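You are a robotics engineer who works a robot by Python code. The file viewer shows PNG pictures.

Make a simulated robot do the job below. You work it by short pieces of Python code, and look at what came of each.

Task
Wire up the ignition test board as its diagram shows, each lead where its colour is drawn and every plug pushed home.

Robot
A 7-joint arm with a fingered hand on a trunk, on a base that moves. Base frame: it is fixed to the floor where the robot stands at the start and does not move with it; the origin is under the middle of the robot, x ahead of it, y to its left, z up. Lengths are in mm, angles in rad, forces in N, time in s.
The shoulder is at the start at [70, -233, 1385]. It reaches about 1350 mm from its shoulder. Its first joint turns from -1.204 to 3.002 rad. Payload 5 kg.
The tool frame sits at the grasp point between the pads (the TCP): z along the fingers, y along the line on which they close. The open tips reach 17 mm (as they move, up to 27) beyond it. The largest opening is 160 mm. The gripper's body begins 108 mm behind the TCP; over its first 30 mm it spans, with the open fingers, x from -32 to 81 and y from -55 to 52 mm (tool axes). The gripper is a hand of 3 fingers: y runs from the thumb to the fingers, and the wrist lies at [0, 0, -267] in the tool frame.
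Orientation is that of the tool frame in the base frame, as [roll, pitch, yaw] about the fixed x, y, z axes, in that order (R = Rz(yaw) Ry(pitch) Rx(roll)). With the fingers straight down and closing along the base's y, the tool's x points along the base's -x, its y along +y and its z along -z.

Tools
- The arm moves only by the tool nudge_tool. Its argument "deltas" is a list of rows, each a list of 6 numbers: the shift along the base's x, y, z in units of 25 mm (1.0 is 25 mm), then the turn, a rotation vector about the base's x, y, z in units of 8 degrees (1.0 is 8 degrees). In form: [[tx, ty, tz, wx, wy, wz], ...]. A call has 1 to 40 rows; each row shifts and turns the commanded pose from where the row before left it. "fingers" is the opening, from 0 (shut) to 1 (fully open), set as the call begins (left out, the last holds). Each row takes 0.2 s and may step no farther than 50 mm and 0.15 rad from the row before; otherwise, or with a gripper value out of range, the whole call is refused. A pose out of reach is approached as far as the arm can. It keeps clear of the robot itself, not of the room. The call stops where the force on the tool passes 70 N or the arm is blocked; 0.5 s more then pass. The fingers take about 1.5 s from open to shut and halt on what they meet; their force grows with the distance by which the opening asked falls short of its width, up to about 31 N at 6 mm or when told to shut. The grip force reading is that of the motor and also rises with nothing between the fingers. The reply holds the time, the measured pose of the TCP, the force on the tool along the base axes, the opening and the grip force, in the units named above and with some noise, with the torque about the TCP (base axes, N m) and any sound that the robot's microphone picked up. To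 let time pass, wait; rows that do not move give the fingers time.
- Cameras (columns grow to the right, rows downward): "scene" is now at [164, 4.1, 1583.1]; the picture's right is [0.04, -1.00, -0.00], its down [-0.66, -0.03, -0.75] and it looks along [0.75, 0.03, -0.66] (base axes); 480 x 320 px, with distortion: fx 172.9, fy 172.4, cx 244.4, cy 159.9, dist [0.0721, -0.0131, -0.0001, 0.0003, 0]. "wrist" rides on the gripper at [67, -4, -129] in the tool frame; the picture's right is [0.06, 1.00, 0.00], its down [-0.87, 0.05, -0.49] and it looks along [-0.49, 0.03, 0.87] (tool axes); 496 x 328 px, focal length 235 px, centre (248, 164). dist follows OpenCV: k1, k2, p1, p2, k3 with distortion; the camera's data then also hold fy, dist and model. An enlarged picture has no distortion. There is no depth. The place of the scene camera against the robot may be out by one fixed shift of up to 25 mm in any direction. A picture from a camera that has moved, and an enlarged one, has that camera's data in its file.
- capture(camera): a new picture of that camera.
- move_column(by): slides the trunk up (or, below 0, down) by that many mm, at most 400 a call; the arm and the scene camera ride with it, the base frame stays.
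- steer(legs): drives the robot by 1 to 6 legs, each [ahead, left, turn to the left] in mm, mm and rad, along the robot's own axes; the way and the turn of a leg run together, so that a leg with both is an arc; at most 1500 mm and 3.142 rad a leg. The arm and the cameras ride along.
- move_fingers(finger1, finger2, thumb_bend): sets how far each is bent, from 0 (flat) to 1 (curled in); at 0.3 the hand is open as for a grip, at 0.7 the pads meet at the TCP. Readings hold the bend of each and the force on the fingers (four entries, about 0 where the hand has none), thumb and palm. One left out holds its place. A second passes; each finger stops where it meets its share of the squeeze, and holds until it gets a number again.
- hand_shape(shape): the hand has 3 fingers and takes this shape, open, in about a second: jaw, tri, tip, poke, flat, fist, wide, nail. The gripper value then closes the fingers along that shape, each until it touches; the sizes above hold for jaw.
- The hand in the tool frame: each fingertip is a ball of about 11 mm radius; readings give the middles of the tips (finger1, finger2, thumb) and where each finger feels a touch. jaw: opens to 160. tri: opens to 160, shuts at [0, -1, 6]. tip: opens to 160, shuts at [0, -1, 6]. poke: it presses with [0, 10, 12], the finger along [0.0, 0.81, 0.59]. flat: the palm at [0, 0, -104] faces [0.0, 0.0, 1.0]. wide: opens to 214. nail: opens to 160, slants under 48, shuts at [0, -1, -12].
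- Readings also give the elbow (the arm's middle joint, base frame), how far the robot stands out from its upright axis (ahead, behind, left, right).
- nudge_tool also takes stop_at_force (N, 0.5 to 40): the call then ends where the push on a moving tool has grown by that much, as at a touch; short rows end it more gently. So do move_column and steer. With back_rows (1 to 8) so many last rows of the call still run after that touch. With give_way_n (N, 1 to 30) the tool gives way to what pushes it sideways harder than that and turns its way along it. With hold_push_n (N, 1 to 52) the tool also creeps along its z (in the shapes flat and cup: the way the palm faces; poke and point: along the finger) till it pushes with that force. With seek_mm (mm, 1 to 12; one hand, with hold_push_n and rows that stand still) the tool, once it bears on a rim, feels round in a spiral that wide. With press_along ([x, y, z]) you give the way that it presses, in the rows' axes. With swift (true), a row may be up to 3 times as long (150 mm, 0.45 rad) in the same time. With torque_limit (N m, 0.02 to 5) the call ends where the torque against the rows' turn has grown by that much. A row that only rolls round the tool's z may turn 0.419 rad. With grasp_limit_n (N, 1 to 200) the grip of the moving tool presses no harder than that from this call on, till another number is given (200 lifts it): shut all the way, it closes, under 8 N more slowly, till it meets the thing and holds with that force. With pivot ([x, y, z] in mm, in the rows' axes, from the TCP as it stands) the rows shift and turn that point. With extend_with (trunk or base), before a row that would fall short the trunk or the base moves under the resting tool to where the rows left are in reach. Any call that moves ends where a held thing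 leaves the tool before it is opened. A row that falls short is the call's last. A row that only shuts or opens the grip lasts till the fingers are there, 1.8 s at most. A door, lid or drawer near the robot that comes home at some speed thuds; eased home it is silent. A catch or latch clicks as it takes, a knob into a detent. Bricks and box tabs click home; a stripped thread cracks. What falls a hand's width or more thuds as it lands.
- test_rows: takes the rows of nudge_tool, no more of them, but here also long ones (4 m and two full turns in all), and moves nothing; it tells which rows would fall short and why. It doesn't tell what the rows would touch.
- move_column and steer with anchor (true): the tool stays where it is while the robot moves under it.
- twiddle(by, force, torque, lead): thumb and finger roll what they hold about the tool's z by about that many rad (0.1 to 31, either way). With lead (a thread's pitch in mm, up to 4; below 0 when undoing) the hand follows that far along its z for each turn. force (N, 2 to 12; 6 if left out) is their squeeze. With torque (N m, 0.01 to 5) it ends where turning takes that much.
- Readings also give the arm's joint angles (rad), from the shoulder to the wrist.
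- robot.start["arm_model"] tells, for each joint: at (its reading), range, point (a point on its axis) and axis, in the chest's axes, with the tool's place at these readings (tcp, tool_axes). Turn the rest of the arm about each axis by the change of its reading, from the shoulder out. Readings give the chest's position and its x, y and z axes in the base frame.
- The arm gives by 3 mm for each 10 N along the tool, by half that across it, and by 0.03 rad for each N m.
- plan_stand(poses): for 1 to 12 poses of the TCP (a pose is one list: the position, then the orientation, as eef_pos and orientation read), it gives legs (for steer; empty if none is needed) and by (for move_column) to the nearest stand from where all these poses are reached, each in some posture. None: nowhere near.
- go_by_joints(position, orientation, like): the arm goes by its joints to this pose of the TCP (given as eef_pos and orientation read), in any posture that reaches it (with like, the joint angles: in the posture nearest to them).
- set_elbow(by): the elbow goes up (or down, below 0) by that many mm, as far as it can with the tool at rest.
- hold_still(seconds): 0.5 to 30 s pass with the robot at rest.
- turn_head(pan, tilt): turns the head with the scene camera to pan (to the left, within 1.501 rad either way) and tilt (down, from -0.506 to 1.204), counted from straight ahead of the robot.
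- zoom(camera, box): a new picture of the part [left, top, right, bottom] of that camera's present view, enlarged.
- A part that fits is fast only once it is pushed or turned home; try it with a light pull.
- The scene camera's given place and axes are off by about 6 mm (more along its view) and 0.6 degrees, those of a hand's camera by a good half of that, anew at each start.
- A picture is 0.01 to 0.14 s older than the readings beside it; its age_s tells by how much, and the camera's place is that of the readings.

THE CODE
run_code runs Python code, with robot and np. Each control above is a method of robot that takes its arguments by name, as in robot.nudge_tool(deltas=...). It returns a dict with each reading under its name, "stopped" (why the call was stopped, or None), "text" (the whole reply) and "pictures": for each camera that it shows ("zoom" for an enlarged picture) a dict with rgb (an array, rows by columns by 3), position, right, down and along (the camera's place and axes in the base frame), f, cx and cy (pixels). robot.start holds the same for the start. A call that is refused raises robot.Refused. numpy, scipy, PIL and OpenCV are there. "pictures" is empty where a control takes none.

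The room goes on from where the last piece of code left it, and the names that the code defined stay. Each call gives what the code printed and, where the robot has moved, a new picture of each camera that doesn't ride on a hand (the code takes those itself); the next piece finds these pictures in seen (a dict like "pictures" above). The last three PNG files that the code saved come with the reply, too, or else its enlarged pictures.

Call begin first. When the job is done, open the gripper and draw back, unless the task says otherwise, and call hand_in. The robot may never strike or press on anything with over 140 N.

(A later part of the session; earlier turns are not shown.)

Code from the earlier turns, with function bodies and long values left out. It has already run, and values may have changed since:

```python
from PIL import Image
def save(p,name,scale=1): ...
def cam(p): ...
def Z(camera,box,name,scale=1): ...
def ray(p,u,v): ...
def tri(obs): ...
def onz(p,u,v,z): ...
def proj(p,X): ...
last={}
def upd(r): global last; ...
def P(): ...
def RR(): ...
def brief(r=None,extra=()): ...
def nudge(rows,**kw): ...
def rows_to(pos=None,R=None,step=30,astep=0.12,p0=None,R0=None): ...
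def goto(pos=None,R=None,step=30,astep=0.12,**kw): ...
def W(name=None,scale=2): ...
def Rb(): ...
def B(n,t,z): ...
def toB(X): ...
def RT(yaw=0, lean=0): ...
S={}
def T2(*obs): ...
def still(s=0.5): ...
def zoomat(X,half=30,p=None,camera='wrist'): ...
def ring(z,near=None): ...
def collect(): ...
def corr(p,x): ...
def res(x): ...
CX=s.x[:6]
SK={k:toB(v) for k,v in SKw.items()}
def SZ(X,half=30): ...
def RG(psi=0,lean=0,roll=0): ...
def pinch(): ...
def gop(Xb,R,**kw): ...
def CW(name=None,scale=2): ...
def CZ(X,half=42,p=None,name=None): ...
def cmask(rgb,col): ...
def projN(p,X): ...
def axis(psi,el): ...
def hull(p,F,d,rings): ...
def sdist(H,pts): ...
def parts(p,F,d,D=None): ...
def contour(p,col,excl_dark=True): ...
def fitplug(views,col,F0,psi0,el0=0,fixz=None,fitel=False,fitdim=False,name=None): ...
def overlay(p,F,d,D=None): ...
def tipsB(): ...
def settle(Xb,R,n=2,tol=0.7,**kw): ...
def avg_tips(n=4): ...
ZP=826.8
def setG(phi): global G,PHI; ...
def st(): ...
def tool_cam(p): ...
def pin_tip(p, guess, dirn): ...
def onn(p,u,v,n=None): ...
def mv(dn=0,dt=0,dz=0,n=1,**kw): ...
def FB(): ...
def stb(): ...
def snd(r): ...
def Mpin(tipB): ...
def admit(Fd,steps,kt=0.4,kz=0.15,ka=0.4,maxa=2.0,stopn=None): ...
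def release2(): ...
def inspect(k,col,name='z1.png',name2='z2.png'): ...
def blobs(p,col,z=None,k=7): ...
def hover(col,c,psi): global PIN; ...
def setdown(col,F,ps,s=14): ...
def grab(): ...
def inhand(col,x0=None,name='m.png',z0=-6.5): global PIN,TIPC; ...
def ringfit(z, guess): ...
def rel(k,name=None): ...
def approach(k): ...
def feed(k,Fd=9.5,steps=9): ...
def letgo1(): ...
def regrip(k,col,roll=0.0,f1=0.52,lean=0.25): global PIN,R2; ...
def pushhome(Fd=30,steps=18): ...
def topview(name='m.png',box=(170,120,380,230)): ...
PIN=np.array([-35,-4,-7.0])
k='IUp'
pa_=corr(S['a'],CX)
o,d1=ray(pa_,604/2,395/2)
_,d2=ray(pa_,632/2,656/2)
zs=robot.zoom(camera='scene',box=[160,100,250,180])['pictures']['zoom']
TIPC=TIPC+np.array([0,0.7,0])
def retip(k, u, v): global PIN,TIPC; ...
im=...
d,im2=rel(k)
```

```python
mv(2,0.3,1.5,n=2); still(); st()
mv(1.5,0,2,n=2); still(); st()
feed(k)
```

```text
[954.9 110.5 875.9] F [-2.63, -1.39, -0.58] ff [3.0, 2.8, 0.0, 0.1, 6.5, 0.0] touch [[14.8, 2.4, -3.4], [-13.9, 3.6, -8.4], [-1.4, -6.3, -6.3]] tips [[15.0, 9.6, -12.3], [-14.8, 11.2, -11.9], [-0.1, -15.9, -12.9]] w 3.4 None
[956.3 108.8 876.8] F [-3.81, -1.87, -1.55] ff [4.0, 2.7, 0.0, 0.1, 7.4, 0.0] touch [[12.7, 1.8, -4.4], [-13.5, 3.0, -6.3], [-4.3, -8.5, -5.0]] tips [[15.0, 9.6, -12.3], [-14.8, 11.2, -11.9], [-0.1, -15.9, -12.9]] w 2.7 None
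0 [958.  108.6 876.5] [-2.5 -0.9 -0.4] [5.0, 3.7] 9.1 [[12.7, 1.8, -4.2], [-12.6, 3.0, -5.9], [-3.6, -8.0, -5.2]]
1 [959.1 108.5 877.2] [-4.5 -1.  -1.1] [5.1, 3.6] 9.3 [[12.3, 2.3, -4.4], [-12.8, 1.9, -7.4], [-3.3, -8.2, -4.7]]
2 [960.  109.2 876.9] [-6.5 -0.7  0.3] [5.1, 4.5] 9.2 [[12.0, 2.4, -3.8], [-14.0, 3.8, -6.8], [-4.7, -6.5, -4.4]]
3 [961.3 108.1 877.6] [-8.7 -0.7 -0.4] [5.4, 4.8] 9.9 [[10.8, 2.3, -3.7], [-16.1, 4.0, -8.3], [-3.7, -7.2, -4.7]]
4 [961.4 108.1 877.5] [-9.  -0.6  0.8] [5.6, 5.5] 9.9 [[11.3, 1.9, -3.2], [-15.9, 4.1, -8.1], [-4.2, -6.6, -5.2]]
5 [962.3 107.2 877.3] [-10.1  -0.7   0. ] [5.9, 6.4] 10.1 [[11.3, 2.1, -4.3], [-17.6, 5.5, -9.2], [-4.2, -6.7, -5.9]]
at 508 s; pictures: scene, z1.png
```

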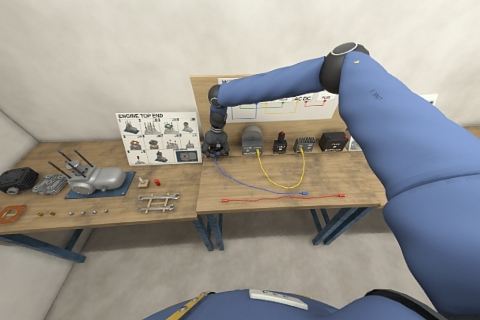

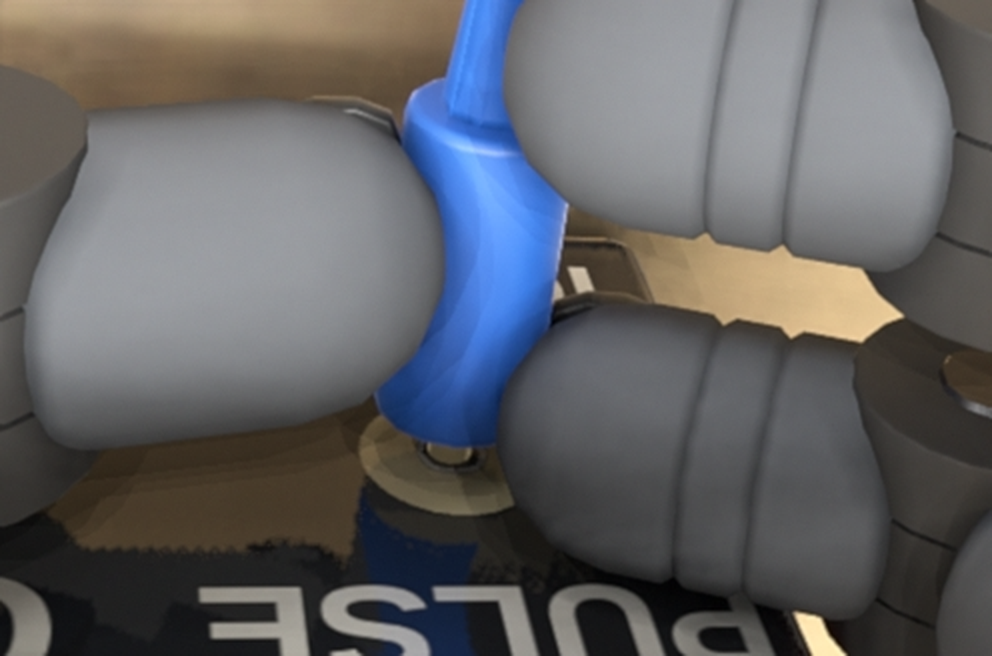

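```python
def pushhome(Fd=27,steps=18):
    cnt=0
    for i in range(steps):
        F=FB(); dn=float(np.clip((Fd+F[0])*0.4,-2,2)); dt=np.clip(F[1]*0.35,-2,2); dz=np.clip(F[2]*0.15,-1,1)
        d=B(dn,dt,dz)/25; r=nudge([[*d,0,0,0]]+[[0]*6]*3)
        ex=[l for l in r['text'].split('\n') if 'sound' in l or 'click' in l]
        n=toB(pinch())[0]; f=-FB()[0]
        print(i,toB(pinch()),FB(),last['finger forces'][1],last['finger forces'][4],(last.get('touch') or [0])[1:],ex,r['stopped'] or '')
        if min(last['finger forces'][4],last['finger forces'][1])<1.5: print('lost grip'); break
        if n>927: print('far enough'); break
        if f>Fd-2.5 or (f>21 and n>923):
            cnt+=1
            if cnt>=(2 if n>923 else 4): break
def release2():
    for i in range(4):
        F=FB()
        if -F[0]<3: break
        d=B(F[0]*0.35,F[1]*0.3-F[0]*0.08,0)/25; nudge([[*d,0,0,0]]+[[0]*6]*3)
    stb()
    upd(robot.move_fingers(finger2=0.645,thumb_bend=0.655)); stb()
    mv(-6,np.clip(SK[k][1]-toB(pinch())[1],-4,4),0); mv(-4,0,30,n=4); stb()
letgo1(); regrip(k,'b')
if min(last['finger forces'][4],last['finger forces'][1])>3 and np.linalg.norm(FB())<4:
    pushhome(); release2(); z=inspect(k,'b')
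```

```text
pin [960.3 108.4 877.6] F [ 0.8 -0.  -0.1] ff [0.0, 0.0, 0.0, 0.0, 0.0, 0.0] w 23.8 None []
pin [940.1 108.9 924.7] F [-0.3 -0.  -0.3] ff [0.1, 0.0, 0.0, 0.0, 0.1, 0.0] w 23.8 None []
front [944.9 111.1 872.8] psi 1.3 el 0.0 rms 0.37 [342] 
[912.9 109.9 870.8] F [-0.03, 0.0, -0.05] ff [0.0, 0.0, 0.0, 0.1, 0.1, 0.0] touch None tips [[15.3, 46.6, 5.3], [-15.9, 22.0, 6.7], [-0.3, -24.2, 4.6]] w 56.9 None
[913.  110.1 871.4] F [1.63, 0.83, -0.23] ff [0.1, 7.1, 0.1, 0.0, 5.8, 0.1] touch [None, [-12.3, 6.1, 3.1], [-5.4, 2.8, 3.7]] tips [[15.3, 46.6, 5.3], [-14.4, 14.0, 3.1], [0.6, -4.8, 0.9]] w 38.9 None
[ 1.8  0.5 -0.2]
0 [913.9 111.8 870.4] [-2.9  0.3  0. ] 7.7 6.3 [[-11.2, 7.2, 3.6], [-5.7, 2.9, 3.0]] [] 
1 [914.2 110.4 871.4] [-6.8  0.3 -0.1] 8.5 6.5 [[-12.0, 7.8, 4.3], [-5.9, 3.8, 3.4]] [] 
2 [916.3 112.5 871.9] [-9.2  0.2  0.3] 8.8 7.2 [[-11.4, 8.0, 2.9], [-5.5, 6.0, 2.9]] [] 
3 [917.1 112.2 872.3] [-12.4  -1.4   0. ] 9.2 9.1 [[-12.4, 8.9, 3.8], [-6.4, 4.8, 1.8]] [] 
4 [918.9 112.8 872.1] [-15.5  -1.4   0.2] 10.5 10.3 [[-13.2, 9.0, 4.0], [-5.8, 5.3, 2.7]] [] 
5 [919.3 110.7 871. ] [-18.8  -1.8   0.7] 11.9 12.2 [[-13.2, 9.7, 4.3], [-6.7, 4.3, 2.1]] [] 
6 [918.6 110.4 871.7] [-20.8  -1.4   0.5] 12.6 12.6 [[-13.6, 10.7, 4.7], [-6.9, 3.6, 2.2]] [] 
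7 [921.5 110.  871.4] [-23.6  -2.2   0.3] 13.9 14.1 [[-14.8, 11.1, 4.7], [-7.4, 4.3, 2.4]] [] 
8 [923.5 110.2 871.6] [-17.   -0.8   0.6] 13.0 10.7 [[-14.3, 11.0, 4.3], [-7.4, 5.0, 2.2]] [] 
9 [924.6 110.7 871.7] [-20.8  -0.1  -0. ] 14.2 10.4 [[-15.3, 11.5, 3.7], [-6.8, 5.6, 2.5]] [] 
10 [925.8 110.2 870.6] [-24.5  -1.1   0.3] 15.0 12.7 [[-16.1, 12.4, 3.5], [-7.4, 4.5, 1.8]] [] 
11 [926.1 110.4 870.5] [-28.5  -3.4   0.6] 15.3 16.6 [[-15.7, 12.1, 3.5], [-7.9, 3.7, 2.0]] [] 
pin [922.  110.1 871. ] F [-2.1  0.6 -0.8] ff [0.1, 8.8, 0.0, 0.0, 6.7, 0.0] w 36.3 None []
pin [922.8 111.4 872.7] F [-1.1  0.2  0.1] ff [0.0, 0.1, 0.0, 0.0, 0.0, 0.0] w 55.3 None []
pin [913.2 109.2 901.4] F [-0.3 -0.6 -0.4] ff [0.1, 0.0, 0.0, 0.1, 0.0, 0.0] w 55.3 None []
front [953.1 113.1 872.8] psi -0.5 el 0.0 rms 0.23 [496] 
gap -1.7
at 542 s; pictures: scene, m.png, z1.png, z2.png
```

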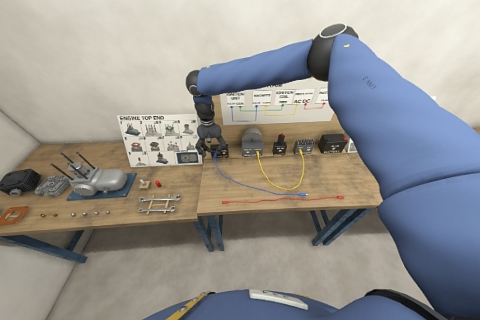

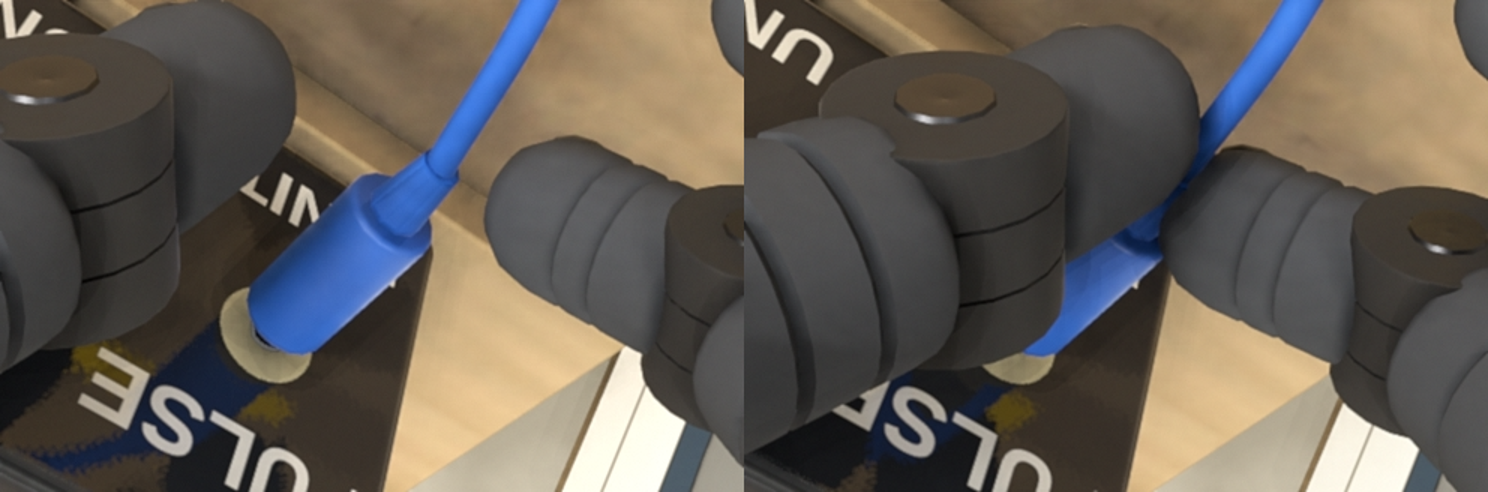

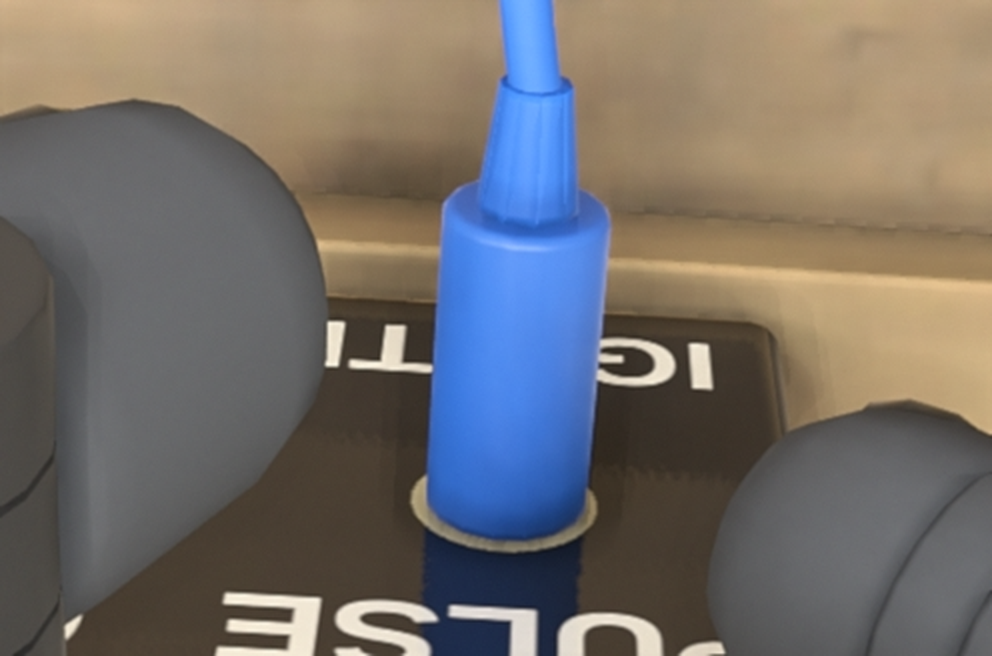

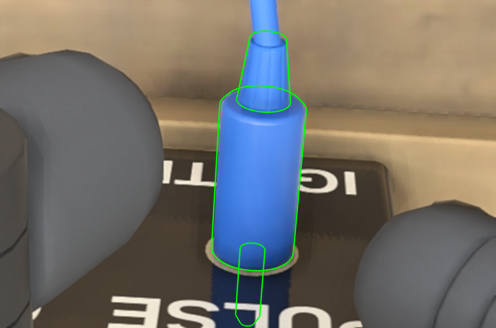

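```python
goto(B(840,130,1000),RT(0,0)); goto(B(760,250,1080),RT(0,0))
topview()
```

```text
at 545 s; pictures: scene, m.png
```

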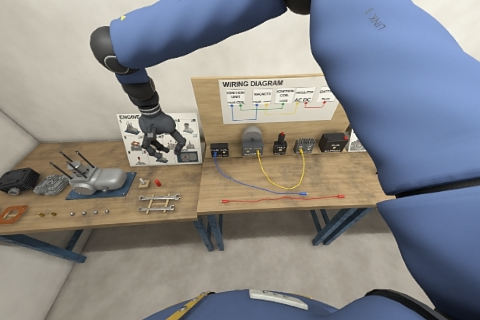

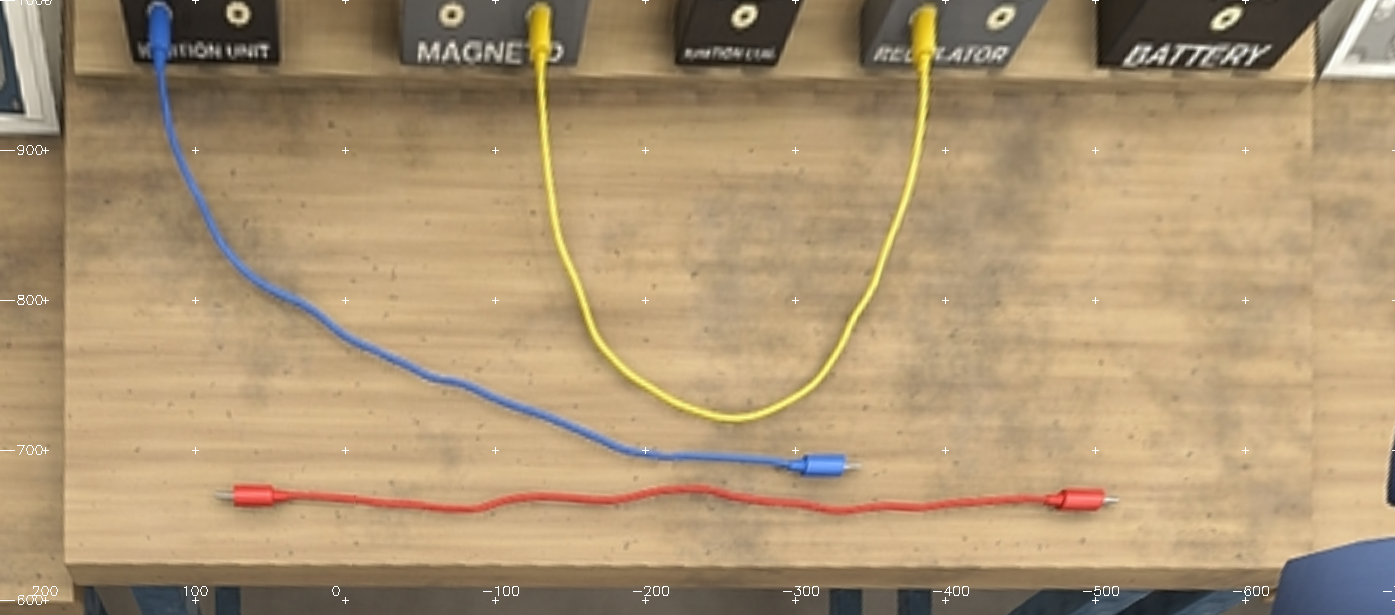

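```python
upd(robot.hand_shape(shape='nail')); nudge([[0]*6]*3,fingers=20/160,grasp_limit_n=6)
goto(B(720,-150,1030),RT(-0.6,0))
Fb,psb=hover('b',[690,-319],-1.57)
PIN=np.array([-7.5,-4.0,-7.0])
def setdown(col,F,ps,s=13.5):
    tg=F-s*toB(axis(ps,0)); Rg=RG(ps,0,0)
    settle(np.r_[tg[:2],ZP+14],Rg,n=2,step=10)
    v=CZ(B(*tg),70); F,ps=fitplug([v],col,F,ps,fixz=ZP)
    tg=F-s*toB(axis(ps,0)); Rg=RG(ps,0,0)
    settle(np.r_[tg[:2],ZP+5],Rg,n=2,step=5); st(); print('target',tg)
    CZ(B(*tg),100,name='z2.png'); return F,ps
Fb,psb=setdown('b',Fb,psb,s=13.0)
```

```text
front [ 685.9 -345.9  826.8] psi -90.6 el 0.0 rms 0.21 [382] 
front [ 685.9 -345.9  826.8] psi -90.6 el 0.0 rms 0.21 [382] 
front [ 686.4 -346.4  826.8] psi -90.5 el 0.0 rms 0.27 [409] 
[ 684.4 -332.5  832.1] F [0.37, 0.39, -0.05] ff [0.1, 0.0, 0.1, 0.0, 0.1, 0.0] touch None tips [[15.4, 20.1, -10.8], [-15.4, 20.3, -12.3], [0.0, -21.6, -13.7]] w 20.1 None
target [ 686.5 -333.4  826.8]
at 563 s; pictures: scene, z1.png, z2.png
```

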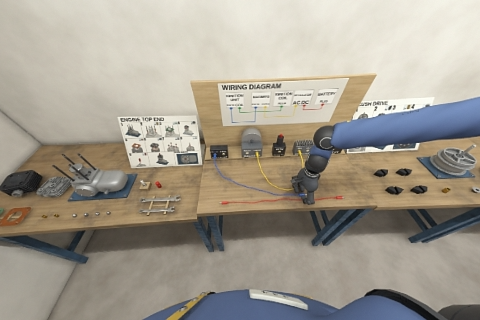

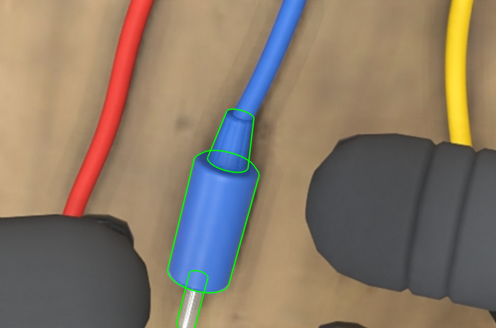

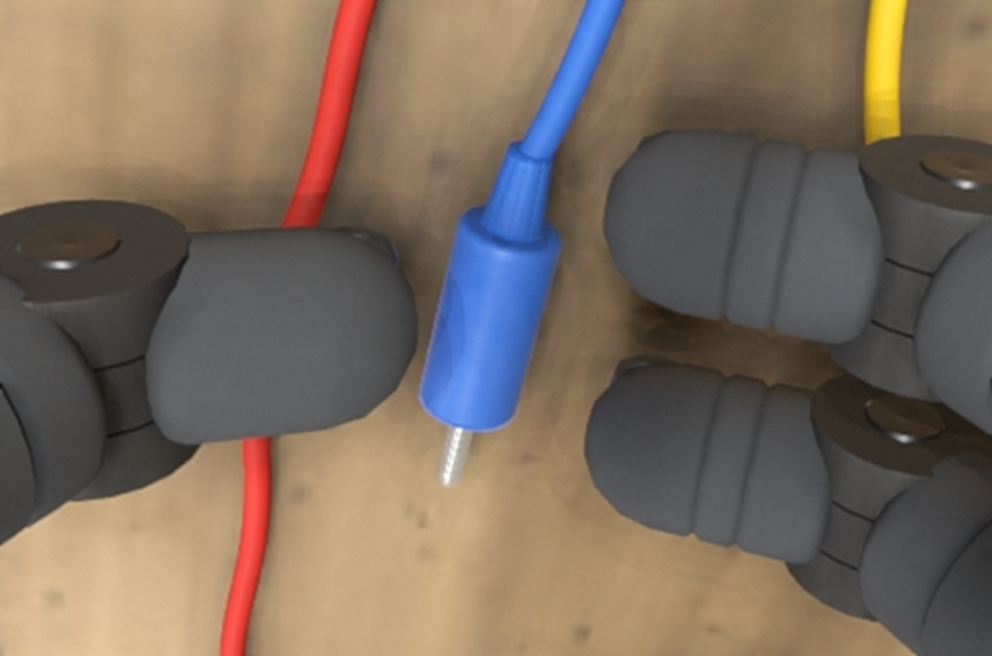

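```python
def grab(half=100):
    for i in range(6):
        nudge([[0]*6]*5,hold_push_n=3)
        if FB()[2]>2: break
    st()
    v=CZ(pinch(),half)
    nudge([[0]*6]*5,fingers=0,grasp_limit_n=6,hold_push_n=3); still(); st()
    nudge([[0,0,3/25,0,0,0]]*4); still(); st()
    v2=CZ(pinch(),half)
    Image.fromarray(np.hstack([v['rgb'],v2['rgb']])).resize((1488,492)).save('m.png')
mv(0.7,0,-2); grab()
```

```text
[ 686.8 -332.7  826.2] F [-0.82, -0.57, 2.88] ff [0.0, 0.0, 0.0, 0.0, 0.1, 0.1] touch None tips [[15.4, 20.1, -10.8], [-15.4, 20.3, -12.3], [0.0, -21.6, -13.7]] w 19.9 None
[ 686.1 -333.   827.1] F [-0.15, -0.36, 2.91] ff [2.4, 2.5, 0.0, 0.0, 4.5, 0.1] touch [[14.7, 3.3, -7.5], [-13.9, 3.8, -7.6], [-1.6, -8.0, -9.0]] tips [[15.5, 11.0, -11.0], [-15.0, 12.3, -11.7], [0.4, -16.1, -12.8]] w 4.6 None
[ 686.9 -333.6  837.1] F [0.21, 0.12, 0.09] ff [2.1, 2.1, 0.0, 0.0, 4.6, 0.1] touch [[15.1, 2.8, -7.9], [-14.3, 4.0, -8.0], [-1.7, -7.0, -7.4]] tips [[15.5, 11.0, -11.0], [-15.0, 12.3, -11.7], [0.4, -16.1, -12.8]] w 4.2 None
at 570 s; pictures: scene, m.png
```

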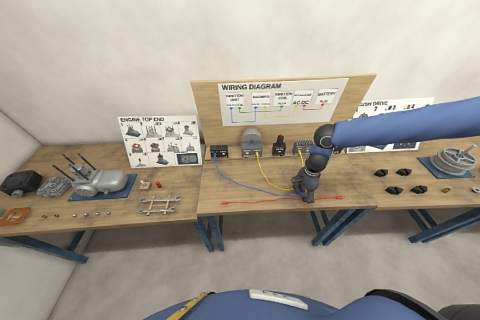

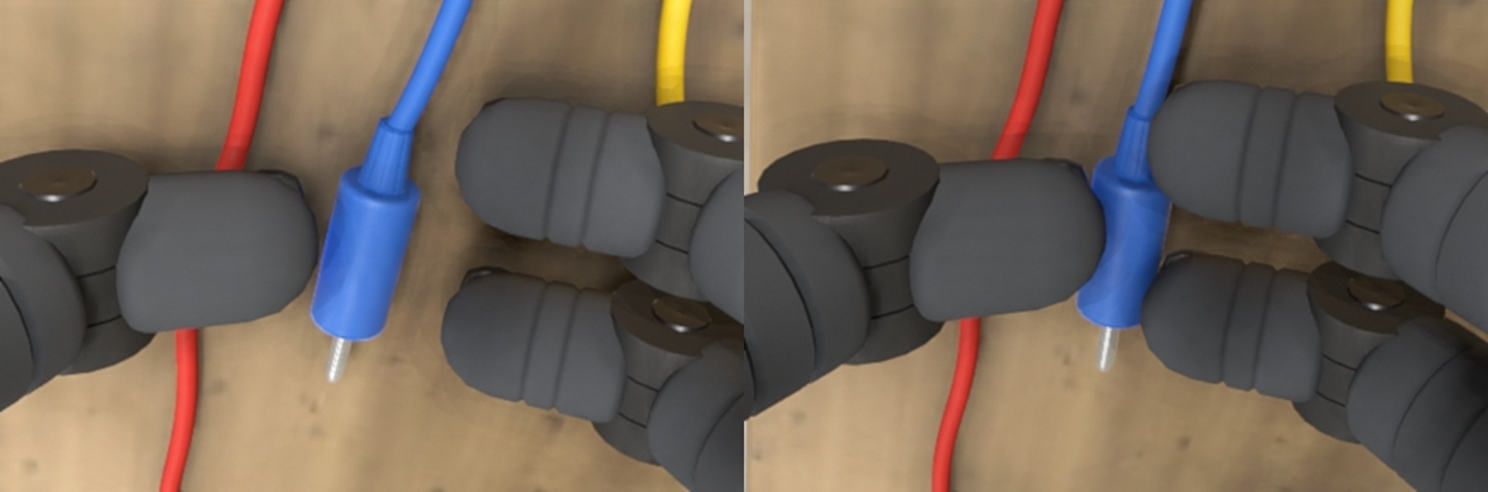

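```python
setG(3); PIN=np.array([-35,-4,-7.0])
p0=toB(pinch())
gop([p0[0],p0[1]+25,885],RG(-1.5,0,0),step=10,astep=0.08); st()
gop([745,-170,895],RG(-0.8,0,0),step=12,astep=0.08); st()
gop([830,-75,890],RG(-0.1,0,-0.2),step=12,astep=0.08); st()
k='Mp'
gop([922,SK[k][1],873],RG(0,0,-0.35),step=8); st()
xh,Fh,dh=inhand('b',x0=[-21,-3,-6,0.05,0.0],z0=-6)
```

```text
[ 690.6 -335.9  886.1] F [0.6, 0.5, 0.5] ff [2.0, 2.2, 0.1, 0.1, 4.3, 0.0] touch [[14.9, 2.6, -7.2], [-13.9, 3.5, -8.5], [-1.2, -6.8, -8.5]] tips [[15.5, 11.0, -11.0], [-15.0, 12.3, -11.7], [0.4, -16.1, -12.8]] w 4.1 None
[ 747.9 -169.4  895.1] F [0.7, -0.6, -0.1] ff [2.1, 3.1, 0.0, 0.1, 5.3, 0.0] touch [[11.2, 2.7, -2.8], [-11.7, 4.4, -4.7], [-5.3, -7.0, -3.6]] tips [[14.6, 10.0, -11.6], [-15.5, 11.0, -11.1], [0.4, -16.1, -12.8]] w 2.9 None
[828.5 -75.8 891.2] F [-0.9, 0.4, 0.6] ff [2.0, 3.0, 0.0, 0.1, 5.4, 0.0] touch [[10.6, 2.6, -3.2], [-12.7, 4.2, -4.7], [-5.0, -7.2, -4.1]] tips [[14.6, 10.0, -11.6], [-15.5, 11.0, -11.1], [0.4, -16.1, -12.8]] w 2.9 None
[919.  -74.  871.6] F [0.8, -0.3, -0.6] ff [2.1, 3.9, 0.1, 0.0, 6.2, 0.0] touch [[10.4, 3.3, -3.4], [-11.9, 3.8, -5.1], [-5.2, -6.2, -4.0]] tips [[14.6, 10.0, -11.6], [-15.5, 11.0, -11.1], [0.4, -16.1, -12.8]] w 3.1 None
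inhand front [-19.1  -5.1  -4.2] tip [-32.5  -6.2  -3. ] phi 4.7 el -5.1 rms 0.19 168
at 580 s; pictures: scene, m.png
```

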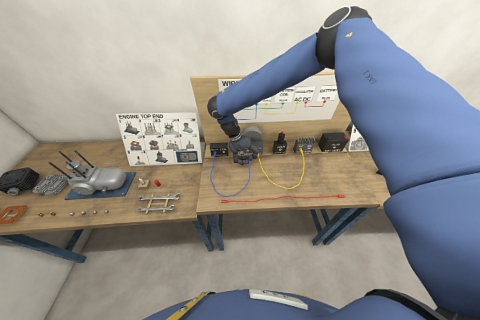

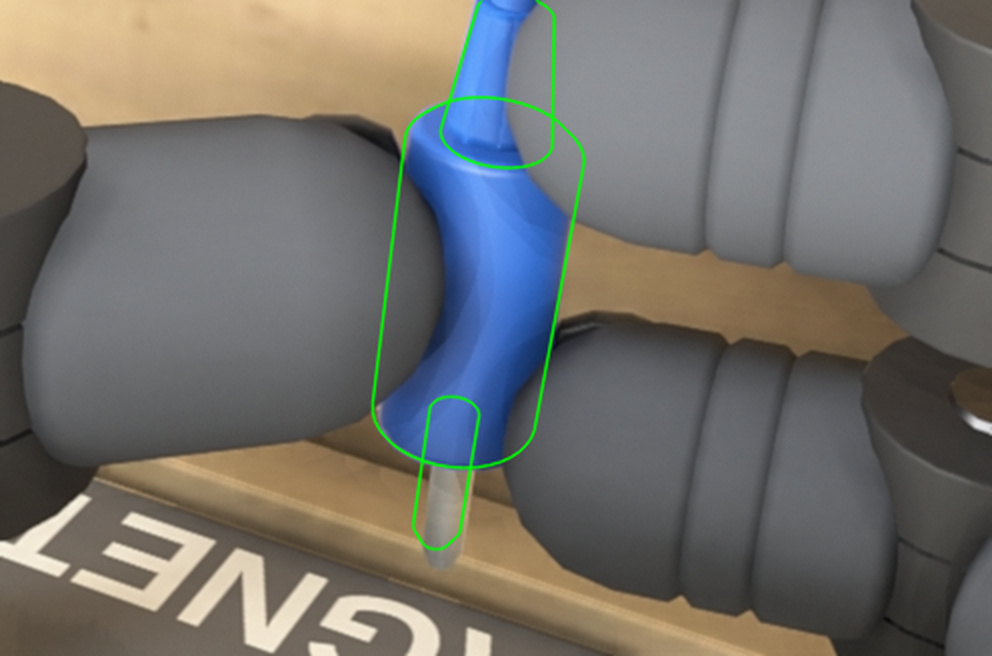

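```python
def settip(u,v,zt):
    global TIPC,PIN
    z=CZ(P()+RR().apply([-10,-1,-7]),62); q=tool_cam(z); q['position']=np.array([67.4,-3.7,-129.8])
    tip=onz(q,u,v,zt); TIPC=np.array([q['right'],q['down'],q['along']])@(tip-q['position']); PIN=tip; print(PIN)
settip(441/2,560/2,-7.5); setG(3)
gop([932,SK[k][1],873],RG(0,0,-0.35),step=5,astep=0.05)
d=approach(k); st()
```

```text
[-31.5  -5.6  -7.5]
hole [951.4 -74.  873.1] score 69 tip [933.9 -75.  872.2] d [17.5  1.   0.9] F [ 0.  -0.1 -0.3]
hole [951.4 -74.4 873.1] score 66 tip [944.8 -72.9 873.7] d [ 6.6 -1.5 -0.6] F [ 0.1 -0.   0. ]
hole [951.4 -73.8 874.9] score 65 tip [948.3 -74.6 872.3] d [3.1 0.9 2.6] F [-0.1 -0.2 -0.3]
hole [951.4 -75.2 874.3] score 64 tip [948.3 -75.3 874.1] d [3.1 0.2 0.2] F [ 0.  -0.2  0.2]
pin [954.1 -75.  873.3] F [-1.7 -0.3 -1. ] ff [2.3, 3.7, 0.0, 0.0, 6.3, 0.1] w 2.9 None []
hole [951.4 -75.7 873.9] score 60 tip [953.6 -75.3 874.6] d [-2.2 -0.3 -0.7] F [-1.6 -0.5 -0.8]
[954.1 -75.1 873.4] F [-1.51, -0.81, -0.82] ff [2.2, 3.5, 0.0, 0.0, 6.4, 0.0] touch [[10.5, 3.8, -2.4], [-11.4, 4.0, -5.0], [-5.3, -7.1, -3.3]] tips [[14.6, 10.0, -11.6], [-15.3, 11.4, -11.0], [0.4, -16.1, -12.8]] w 2.9 None
at 588 s; pictures: scene, m.png
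```

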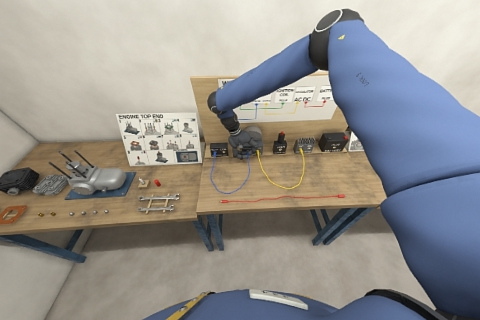

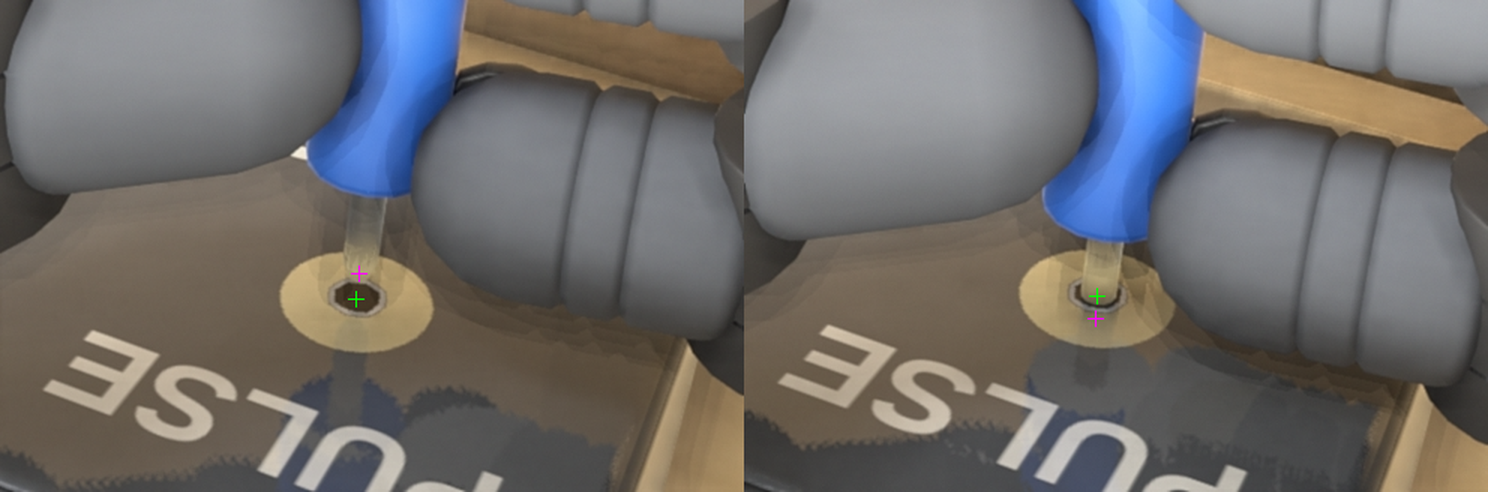

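```python
feed(k)
```

```text
0 [956.8 -73.7 872.3] [-3.9 -1.4 -0.7] [4.2, 5.0] 9.6 [[14.7, 2.1, -2.9], [-11.1, 4.1, -3.7], [-6.2, -7.4, -3.4]]
1 [958.1 -73.9 874.7] [-3.6 -1.1 -0.6] [4.2, 5.3] 9.4 [[13.0, 2.5, -2.9], [-10.8, 3.6, -4.1], [-5.6, -7.9, -3.4]]
2 [958.9 -76.1 874.9] [-4.9 -0.9 -0.7] [4.7, 5.6] 10.1 [[11.6, 1.5, -2.9], [-12.3, 3.9, -4.2], [-4.8, -6.7, -2.2]]
3 [959.2 -76.1 874.7] [-6.4 -0.8  0.2] [4.6, 6.0] 10.4 [[11.5, 2.3, -2.9], [-12.8, 3.8, -6.1], [-4.3, -6.5, -2.8]]
4 [959.8 -74.7 873.6] [-8.2 -1.4 -0.1] [4.6, 7.2] 10.9 [[11.0, 2.1, -3.0], [-15.4, 5.3, -7.2], [-5.7, -7.0, -4.6]]
5 [959.9 -74.5 873.3] [-9.9 -1.4  2. ] [4.4, 8.2] 11.5 [[11.4, 2.0, -2.8], [-14.7, 7.4, -6.9], [-5.0, -8.3, -4.1]]
6 [960.8 -75.8 873.7] [-11.9   1.5   1.1] [4.9, 9.9] 10.0 [[10.6, 1.6, -3.1], [-17.3, 8.2, -8.2], [-4.2, -7.1, -4.2]]
at 595 s; pictures: scene, z1.png
```

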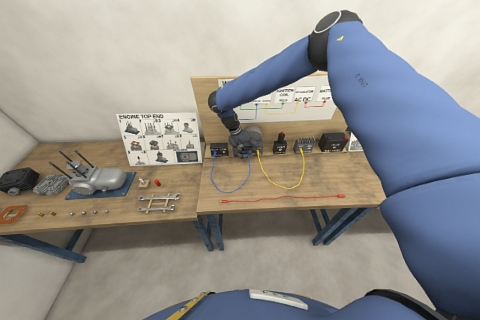

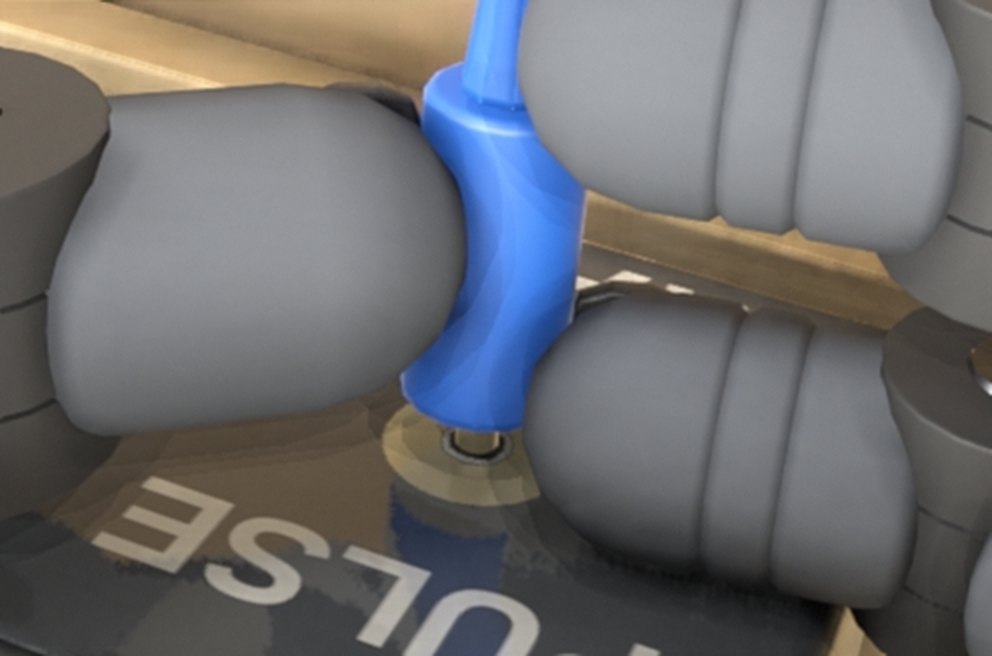

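```python
def letgo1():
    for i in range(3):
        F=FB()
        if -F[0]<2.5: break
        d=B(F[0]*0.35,F[1]*0.3,F[2]*0.2)/25; nudge([[*d,0,0,0]]+[[0]*6]*3)
    nudge([[0]*6]*5,fingers=24/160); stb()
    up=toB(RR().apply([0,0,-1]))
    mv(-5,0,0,n=1); mv(-6,up[1]*20,up[2]*20,n=3); mv(-10,0,34,n=4); stb()
letgo1(); regrip(k,'b')
if min(last['finger forces'][4],last['finger forces'][1])>3 and np.linalg.norm(FB())<4:
    pushhome(); release2(); z=inspect(k,'b')
```

```text
pin [959.6 -76.5 872.7] F [0.1 0.8 0.5] ff [0.1, 0.3, 0.0, 0.1, 0.0, 0.0] w 23.9 None []
pin [938.5 -70.3 926.2] F [-0.7 -0.2  0.1] ff [0.0, 0.1, 0.0, 0.0, 0.1, 0.1] w 24.3 None []
front [946.9 -75.2 872.5] psi 1.9 el 0.0 rms 0.3 [336] 
[915.5 -74.3 870.1] F [-0.22, -0.23, 0.26] ff [0.0, 0.1, 0.1, 0.0, 0.0, 0.1] touch None tips [[15.7, 44.9, 6.6], [-15.3, 22.7, 6.8], [0.1, -24.1, 4.8]] w 56.5 None
[915.4 -74.2 870.2] F [-0.33, 0.52, -0.1] ff [0.0, 7.2, 0.0, 0.1, 6.5, 0.0] touch [None, [-15.3, 6.9, 3.8], [-6.9, 1.4, 1.7]] tips [[15.7, 44.9, 6.6], [-14.9, 14.6, 4.5], [1.0, -4.3, 1.6]] w 38.1 None
[-0.2  0.6 -0.1]
0 [916.6 -74.1 870.7] [-4.1 -0.   0.4] 8.0 7.8 [[-16.3, 8.5, 3.8], [-8.5, 0.5, 2.2]] [] 
1 [916.  -74.1 869. ] [-7.5 -1.3  0.2] 8.2 10.0 [[-14.6, 7.5, 3.4], [-7.9, -0.3, 1.4]] [] 
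2 [917.  -73.7 868.7] [-10.7  -1.6  -0.4] 9.2 10.7 [[-15.8, 9.2, 4.2], [-7.9, 0.0, 1.7]] [] 
3 [919.2 -75.2 869.4] [-14.3  -1.6   0.2] 10.1 12.2 [[-16.5, 10.5, 4.4], [-7.7, 0.9, 1.9]] [] 
4 [918.5 -76.5 869.7] [-16.4  -1.3   0.2] 10.9 12.7 [[-16.0, 9.5, 3.7], [-7.6, 0.7, 1.0]] [] 
5 [920.  -75.6 869.2] [-21.1  -2.9   1.2] 12.0 16.4 [[-16.3, 10.7, 4.9], [-7.8, 1.4, 0.9]] [] 
6 [922.  -76.6 868.6] [-23.5  -2.6   1.2] 12.5 16.8 [[-16.5, 12.4, 4.5], [-8.0, 3.1, -0.7]] [] 
7 [926.  -79.3 868.5] [-17.   -1.4   0.9] 10.7 12.4 [[-16.7, 11.9, 4.2], [-8.6, 3.1, 1.5]] [] 
8 [926.4 -79.6 868.4] [-19.5  -0.7   0.7] 11.6 13.4 [[-15.7, 13.1, 4.5], [-6.8, 3.4, 1.1]] [] 
9 [925.7 -78.7 869. ] [-22.9  -2.1   1.2] 12.4 15.9 [[-14.9, 13.0, 4.6], [-8.5, 2.9, -0.4]] [] 
10 [926.8 -79.9 868.8] [-25.3  -2.5   0.3] 12.3 18.2 [[-14.6, 14.7, 4.6], [-8.2, 4.1, 0.2]] [] 
pin [922.1 -78.  870.8] F [-2.3  0.6  0. ] ff [0.1, 6.8, 0.0, 0.0, 5.4, 0.0] w 36.0 None []
pin [923.4 -76.7 871.3] F [-0.8  0.3 -0. ] ff [0.0, 0.1, 0.1, 0.1, 0.1, 0.0] w 54.9 None []
pin [914.6 -76.3 900.2] F [0.1 0.2 0.4] ff [0.0, 0.0, 0.1, 0.0, 0.1, 0.0] w 55.1 None []
front [952.8 -76.5 872.5] psi -0.2 el 0.0 rms 0.25 [500] 
gap -1.4
at 629 s; pictures: scene, m.png, z1.png, z2.png
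```

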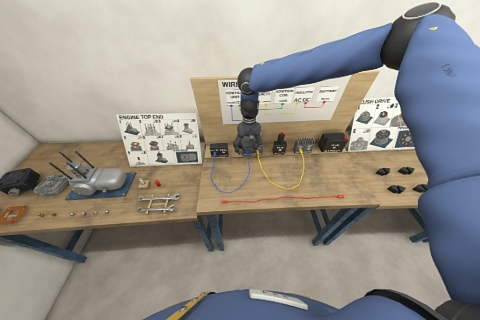

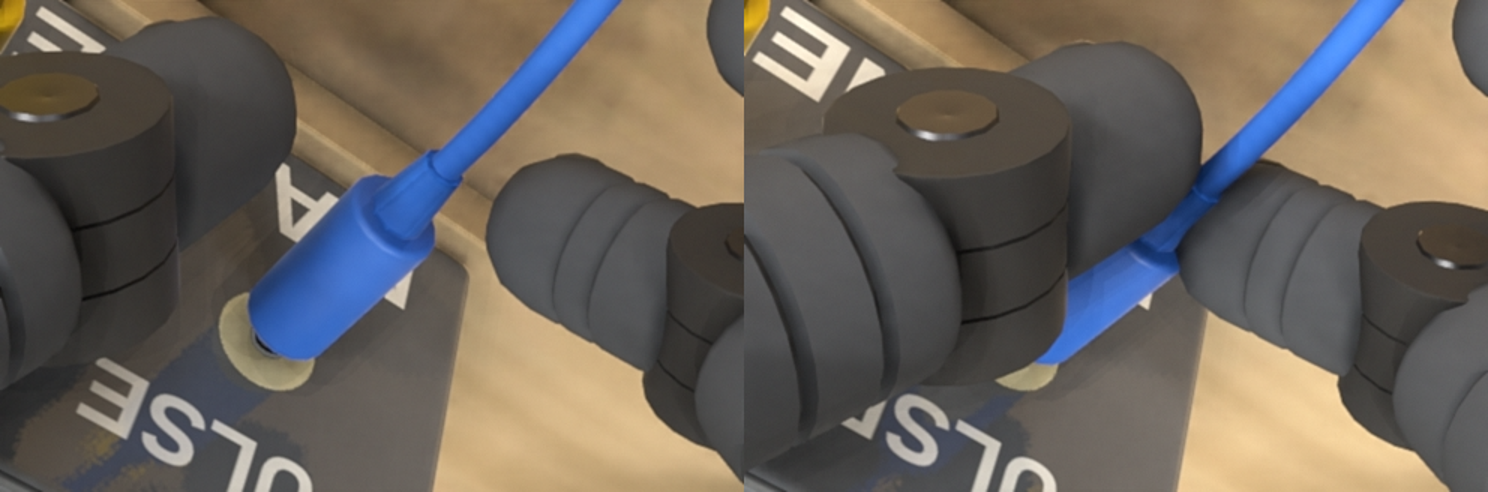

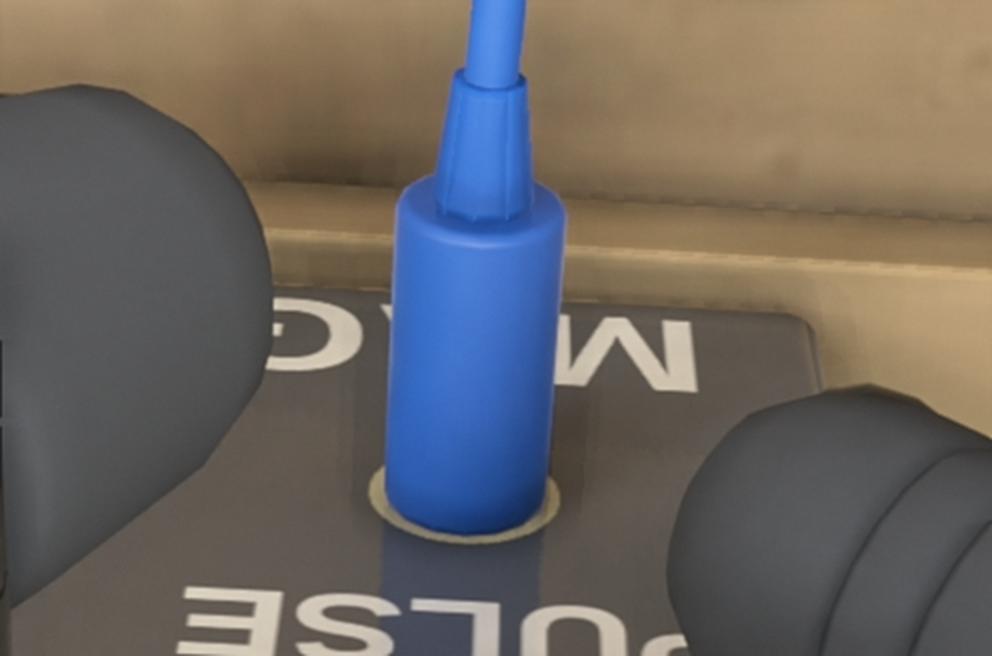

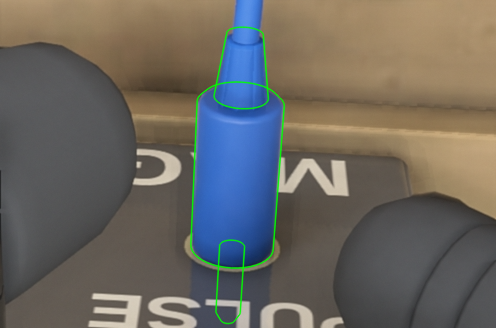

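```python
goto(B(840,-90,1000),RT(0,0))
upd(robot.hand_shape(shape='nail')); nudge([[0]*6]*3,fingers=26/160,grasp_limit_n=6)
goto(B(720,-350,1000),RT(-0.8,0))
Fr,psr=hover('r',[664,-503],-1.57)
Fr,psr=setdown('r',Fr,psr,s=13.0)
```

```text
front [ 662.4 -519.7  826.8] psi -91.0 el 0.0 rms 0.12 [396] 
front [ 662.4 -519.7  826.8] psi -91.0 el 0.0 rms 0.12 [396] 
front [ 661.5 -518.7  826.8] psi -91.1 el 0.0 rms 0.14 [416] 
[ 661.7 -504.9  830.7] F [0.08, -0.33, -0.19] ff [0.1, 0.1, 0.0, 0.0, 0.0, 0.0] touch None tips [[15.3, 24.0, -11.6], [-14.9, 22.8, -11.9], [-0.1, -24.9, -13.2]] w 27.6 None
target [ 661.7 -505.7  826.8]
at 646 s; pictures: scene, z1.png, z2.png
```

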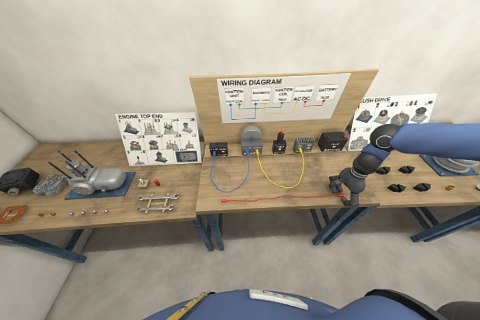

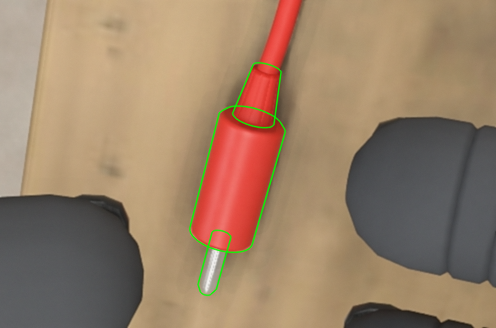

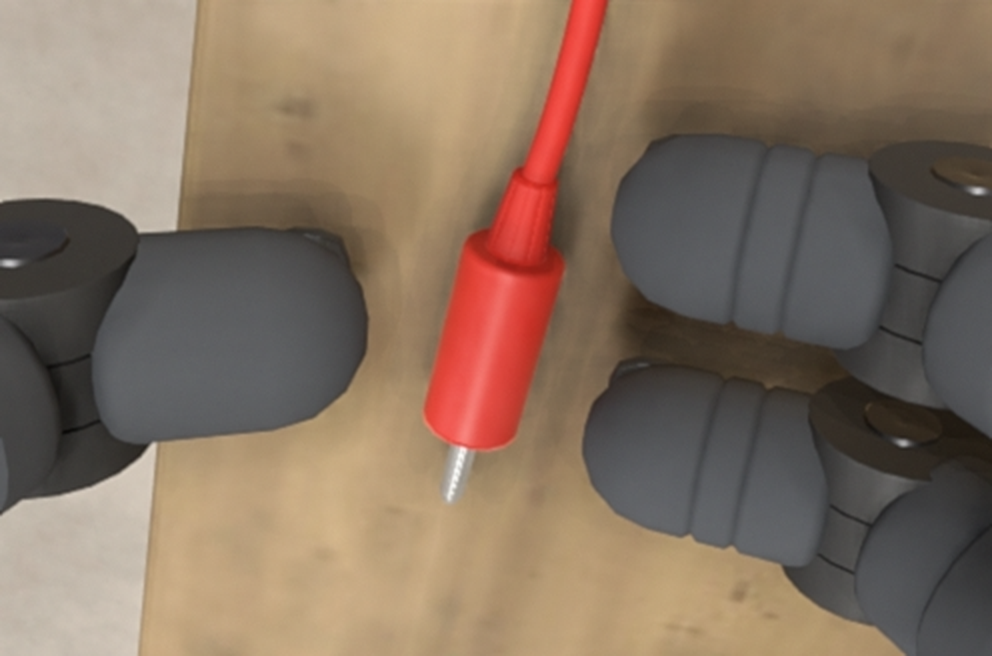

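```python
mv(0,-0.8,-2); grab(70)
if last['finger forces'][4]>3:
    nudge([[0]*6]*3,fingers=0,grasp_limit_n=8)
    setG(4); PIN=np.array([-35,-4,-7.0])
    gop([675,-570,905],RG(-1.45,0,0),step=10,astep=0.08); st()
    gop([780,-600,905],RG(-0.75,0,0),step=10,astep=0.08); st()
    gop([880,-578,885],RG(-0.1,0,0),step=10,astep=0.08); st()
    k='plus'
    gop([925,SK[k][1],872],RG(0,0,0),step=8); st()
    xh,Fh,dh=inhand('r',x0=[-21,-3,-7,0.07,0.0],name='z1.png')
```

```text
[ 662.4 -505.1  825.8] F [0.63, -0.19, 3.23] ff [1.5, 1.9, 0.0, 0.1, 0.0, 0.1] touch [[15.8, 18.1, -0.6], [-14.6, 18.5, -0.5], None] tips [[14.9, 23.3, -11.9], [-14.9, 22.0, -12.0], [-0.1, -24.9, -13.2]] w 26.1 None
[ 660.5 -506.3  825.8] F [0.88, 0.28, 1.98] ff [2.6, 3.4, 0.1, 0.0, 5.7, 0.0] touch [[15.8, 5.8, -7.5], [-13.9, 4.9, -8.1], [-0.9, -7.9, -9.6]] tips [[15.0, 11.4, -12.0], [-14.2, 12.1, -11.6], [0.0, -16.4, -13.3]] w 5.3 None
[ 661.6 -504.5  836. ] F [-0.08, 0.19, -0.52] ff [1.5, 2.7, 0.1, 0.0, 5.1, 0.0] touch [[15.1, 3.5, -9.3], [-14.1, 3.5, -8.7], [-0.3, -7.1, -10.3]] tips [[15.0, 11.4, -12.0], [-14.2, 12.1, -11.6], [0.0, -16.4, -13.3]] w 5.3 None
[ 673.6 -571.2  904.1] F [-0.6, -0.2, 0.1] ff [2.0, 3.5, 0.1, 0.0, 6.3, 0.1] touch [[14.7, 3.1, -8.6], [-14.3, 2.0, -9.2], [-1.6, -8.1, -9.8]] tips [[14.6, 12.1, -12.3], [-14.2, 12.1, -11.6], [0.5, -16.1, -12.9]] w 4.7 None
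[ 779.9 -600.5  906. ] F [-0.2, -1.0, -0.1] ff [1.8, 3.4, 0.1, 0.1, 6.0, 0.0] touch [[15.3, 2.4, -7.5], [-14.0, 2.4, -9.2], [-1.2, -7.0, -9.7]] tips [[14.6, 12.1, -12.3], [-14.2, 12.1, -11.6], [0.5, -16.1, -12.9]] w 4.2 None
[ 881.3 -576.7  885.8] F [0.0, 0.2, 0.2] ff [1.9, 3.4, 0.0, 0.0, 6.0, 0.0] touch [[14.9, 2.0, -6.9], [-14.4, 3.2, -9.7], [-1.5, -6.3, -9.9]] tips [[14.6, 12.1, -12.3], [-14.2, 12.1, -11.6], [0.5, -16.1, -12.9]] w 4.2 None
[ 924.2 -573.9  871.1] F [0.0, 0.8, -0.1] ff [1.8, 3.4, 0.0, 0.0, 5.9, 0.0] touch [[14.7, 3.2, -7.1], [-14.4, 2.8, -10.6], [-1.4, -6.8, -10.2]] tips [[14.6, 12.1, -12.3], [-14.2, 12.1, -11.6], [0.5, -16.1, -12.9]] w 4.2 None
inhand front [-22.7  -5.8  -7.2] tip [-36.2  -7.2  -7.7] phi 6.2 el 2.2 rms 0.1 201
at 667 s; pictures: scene, m.png, z1.png
```

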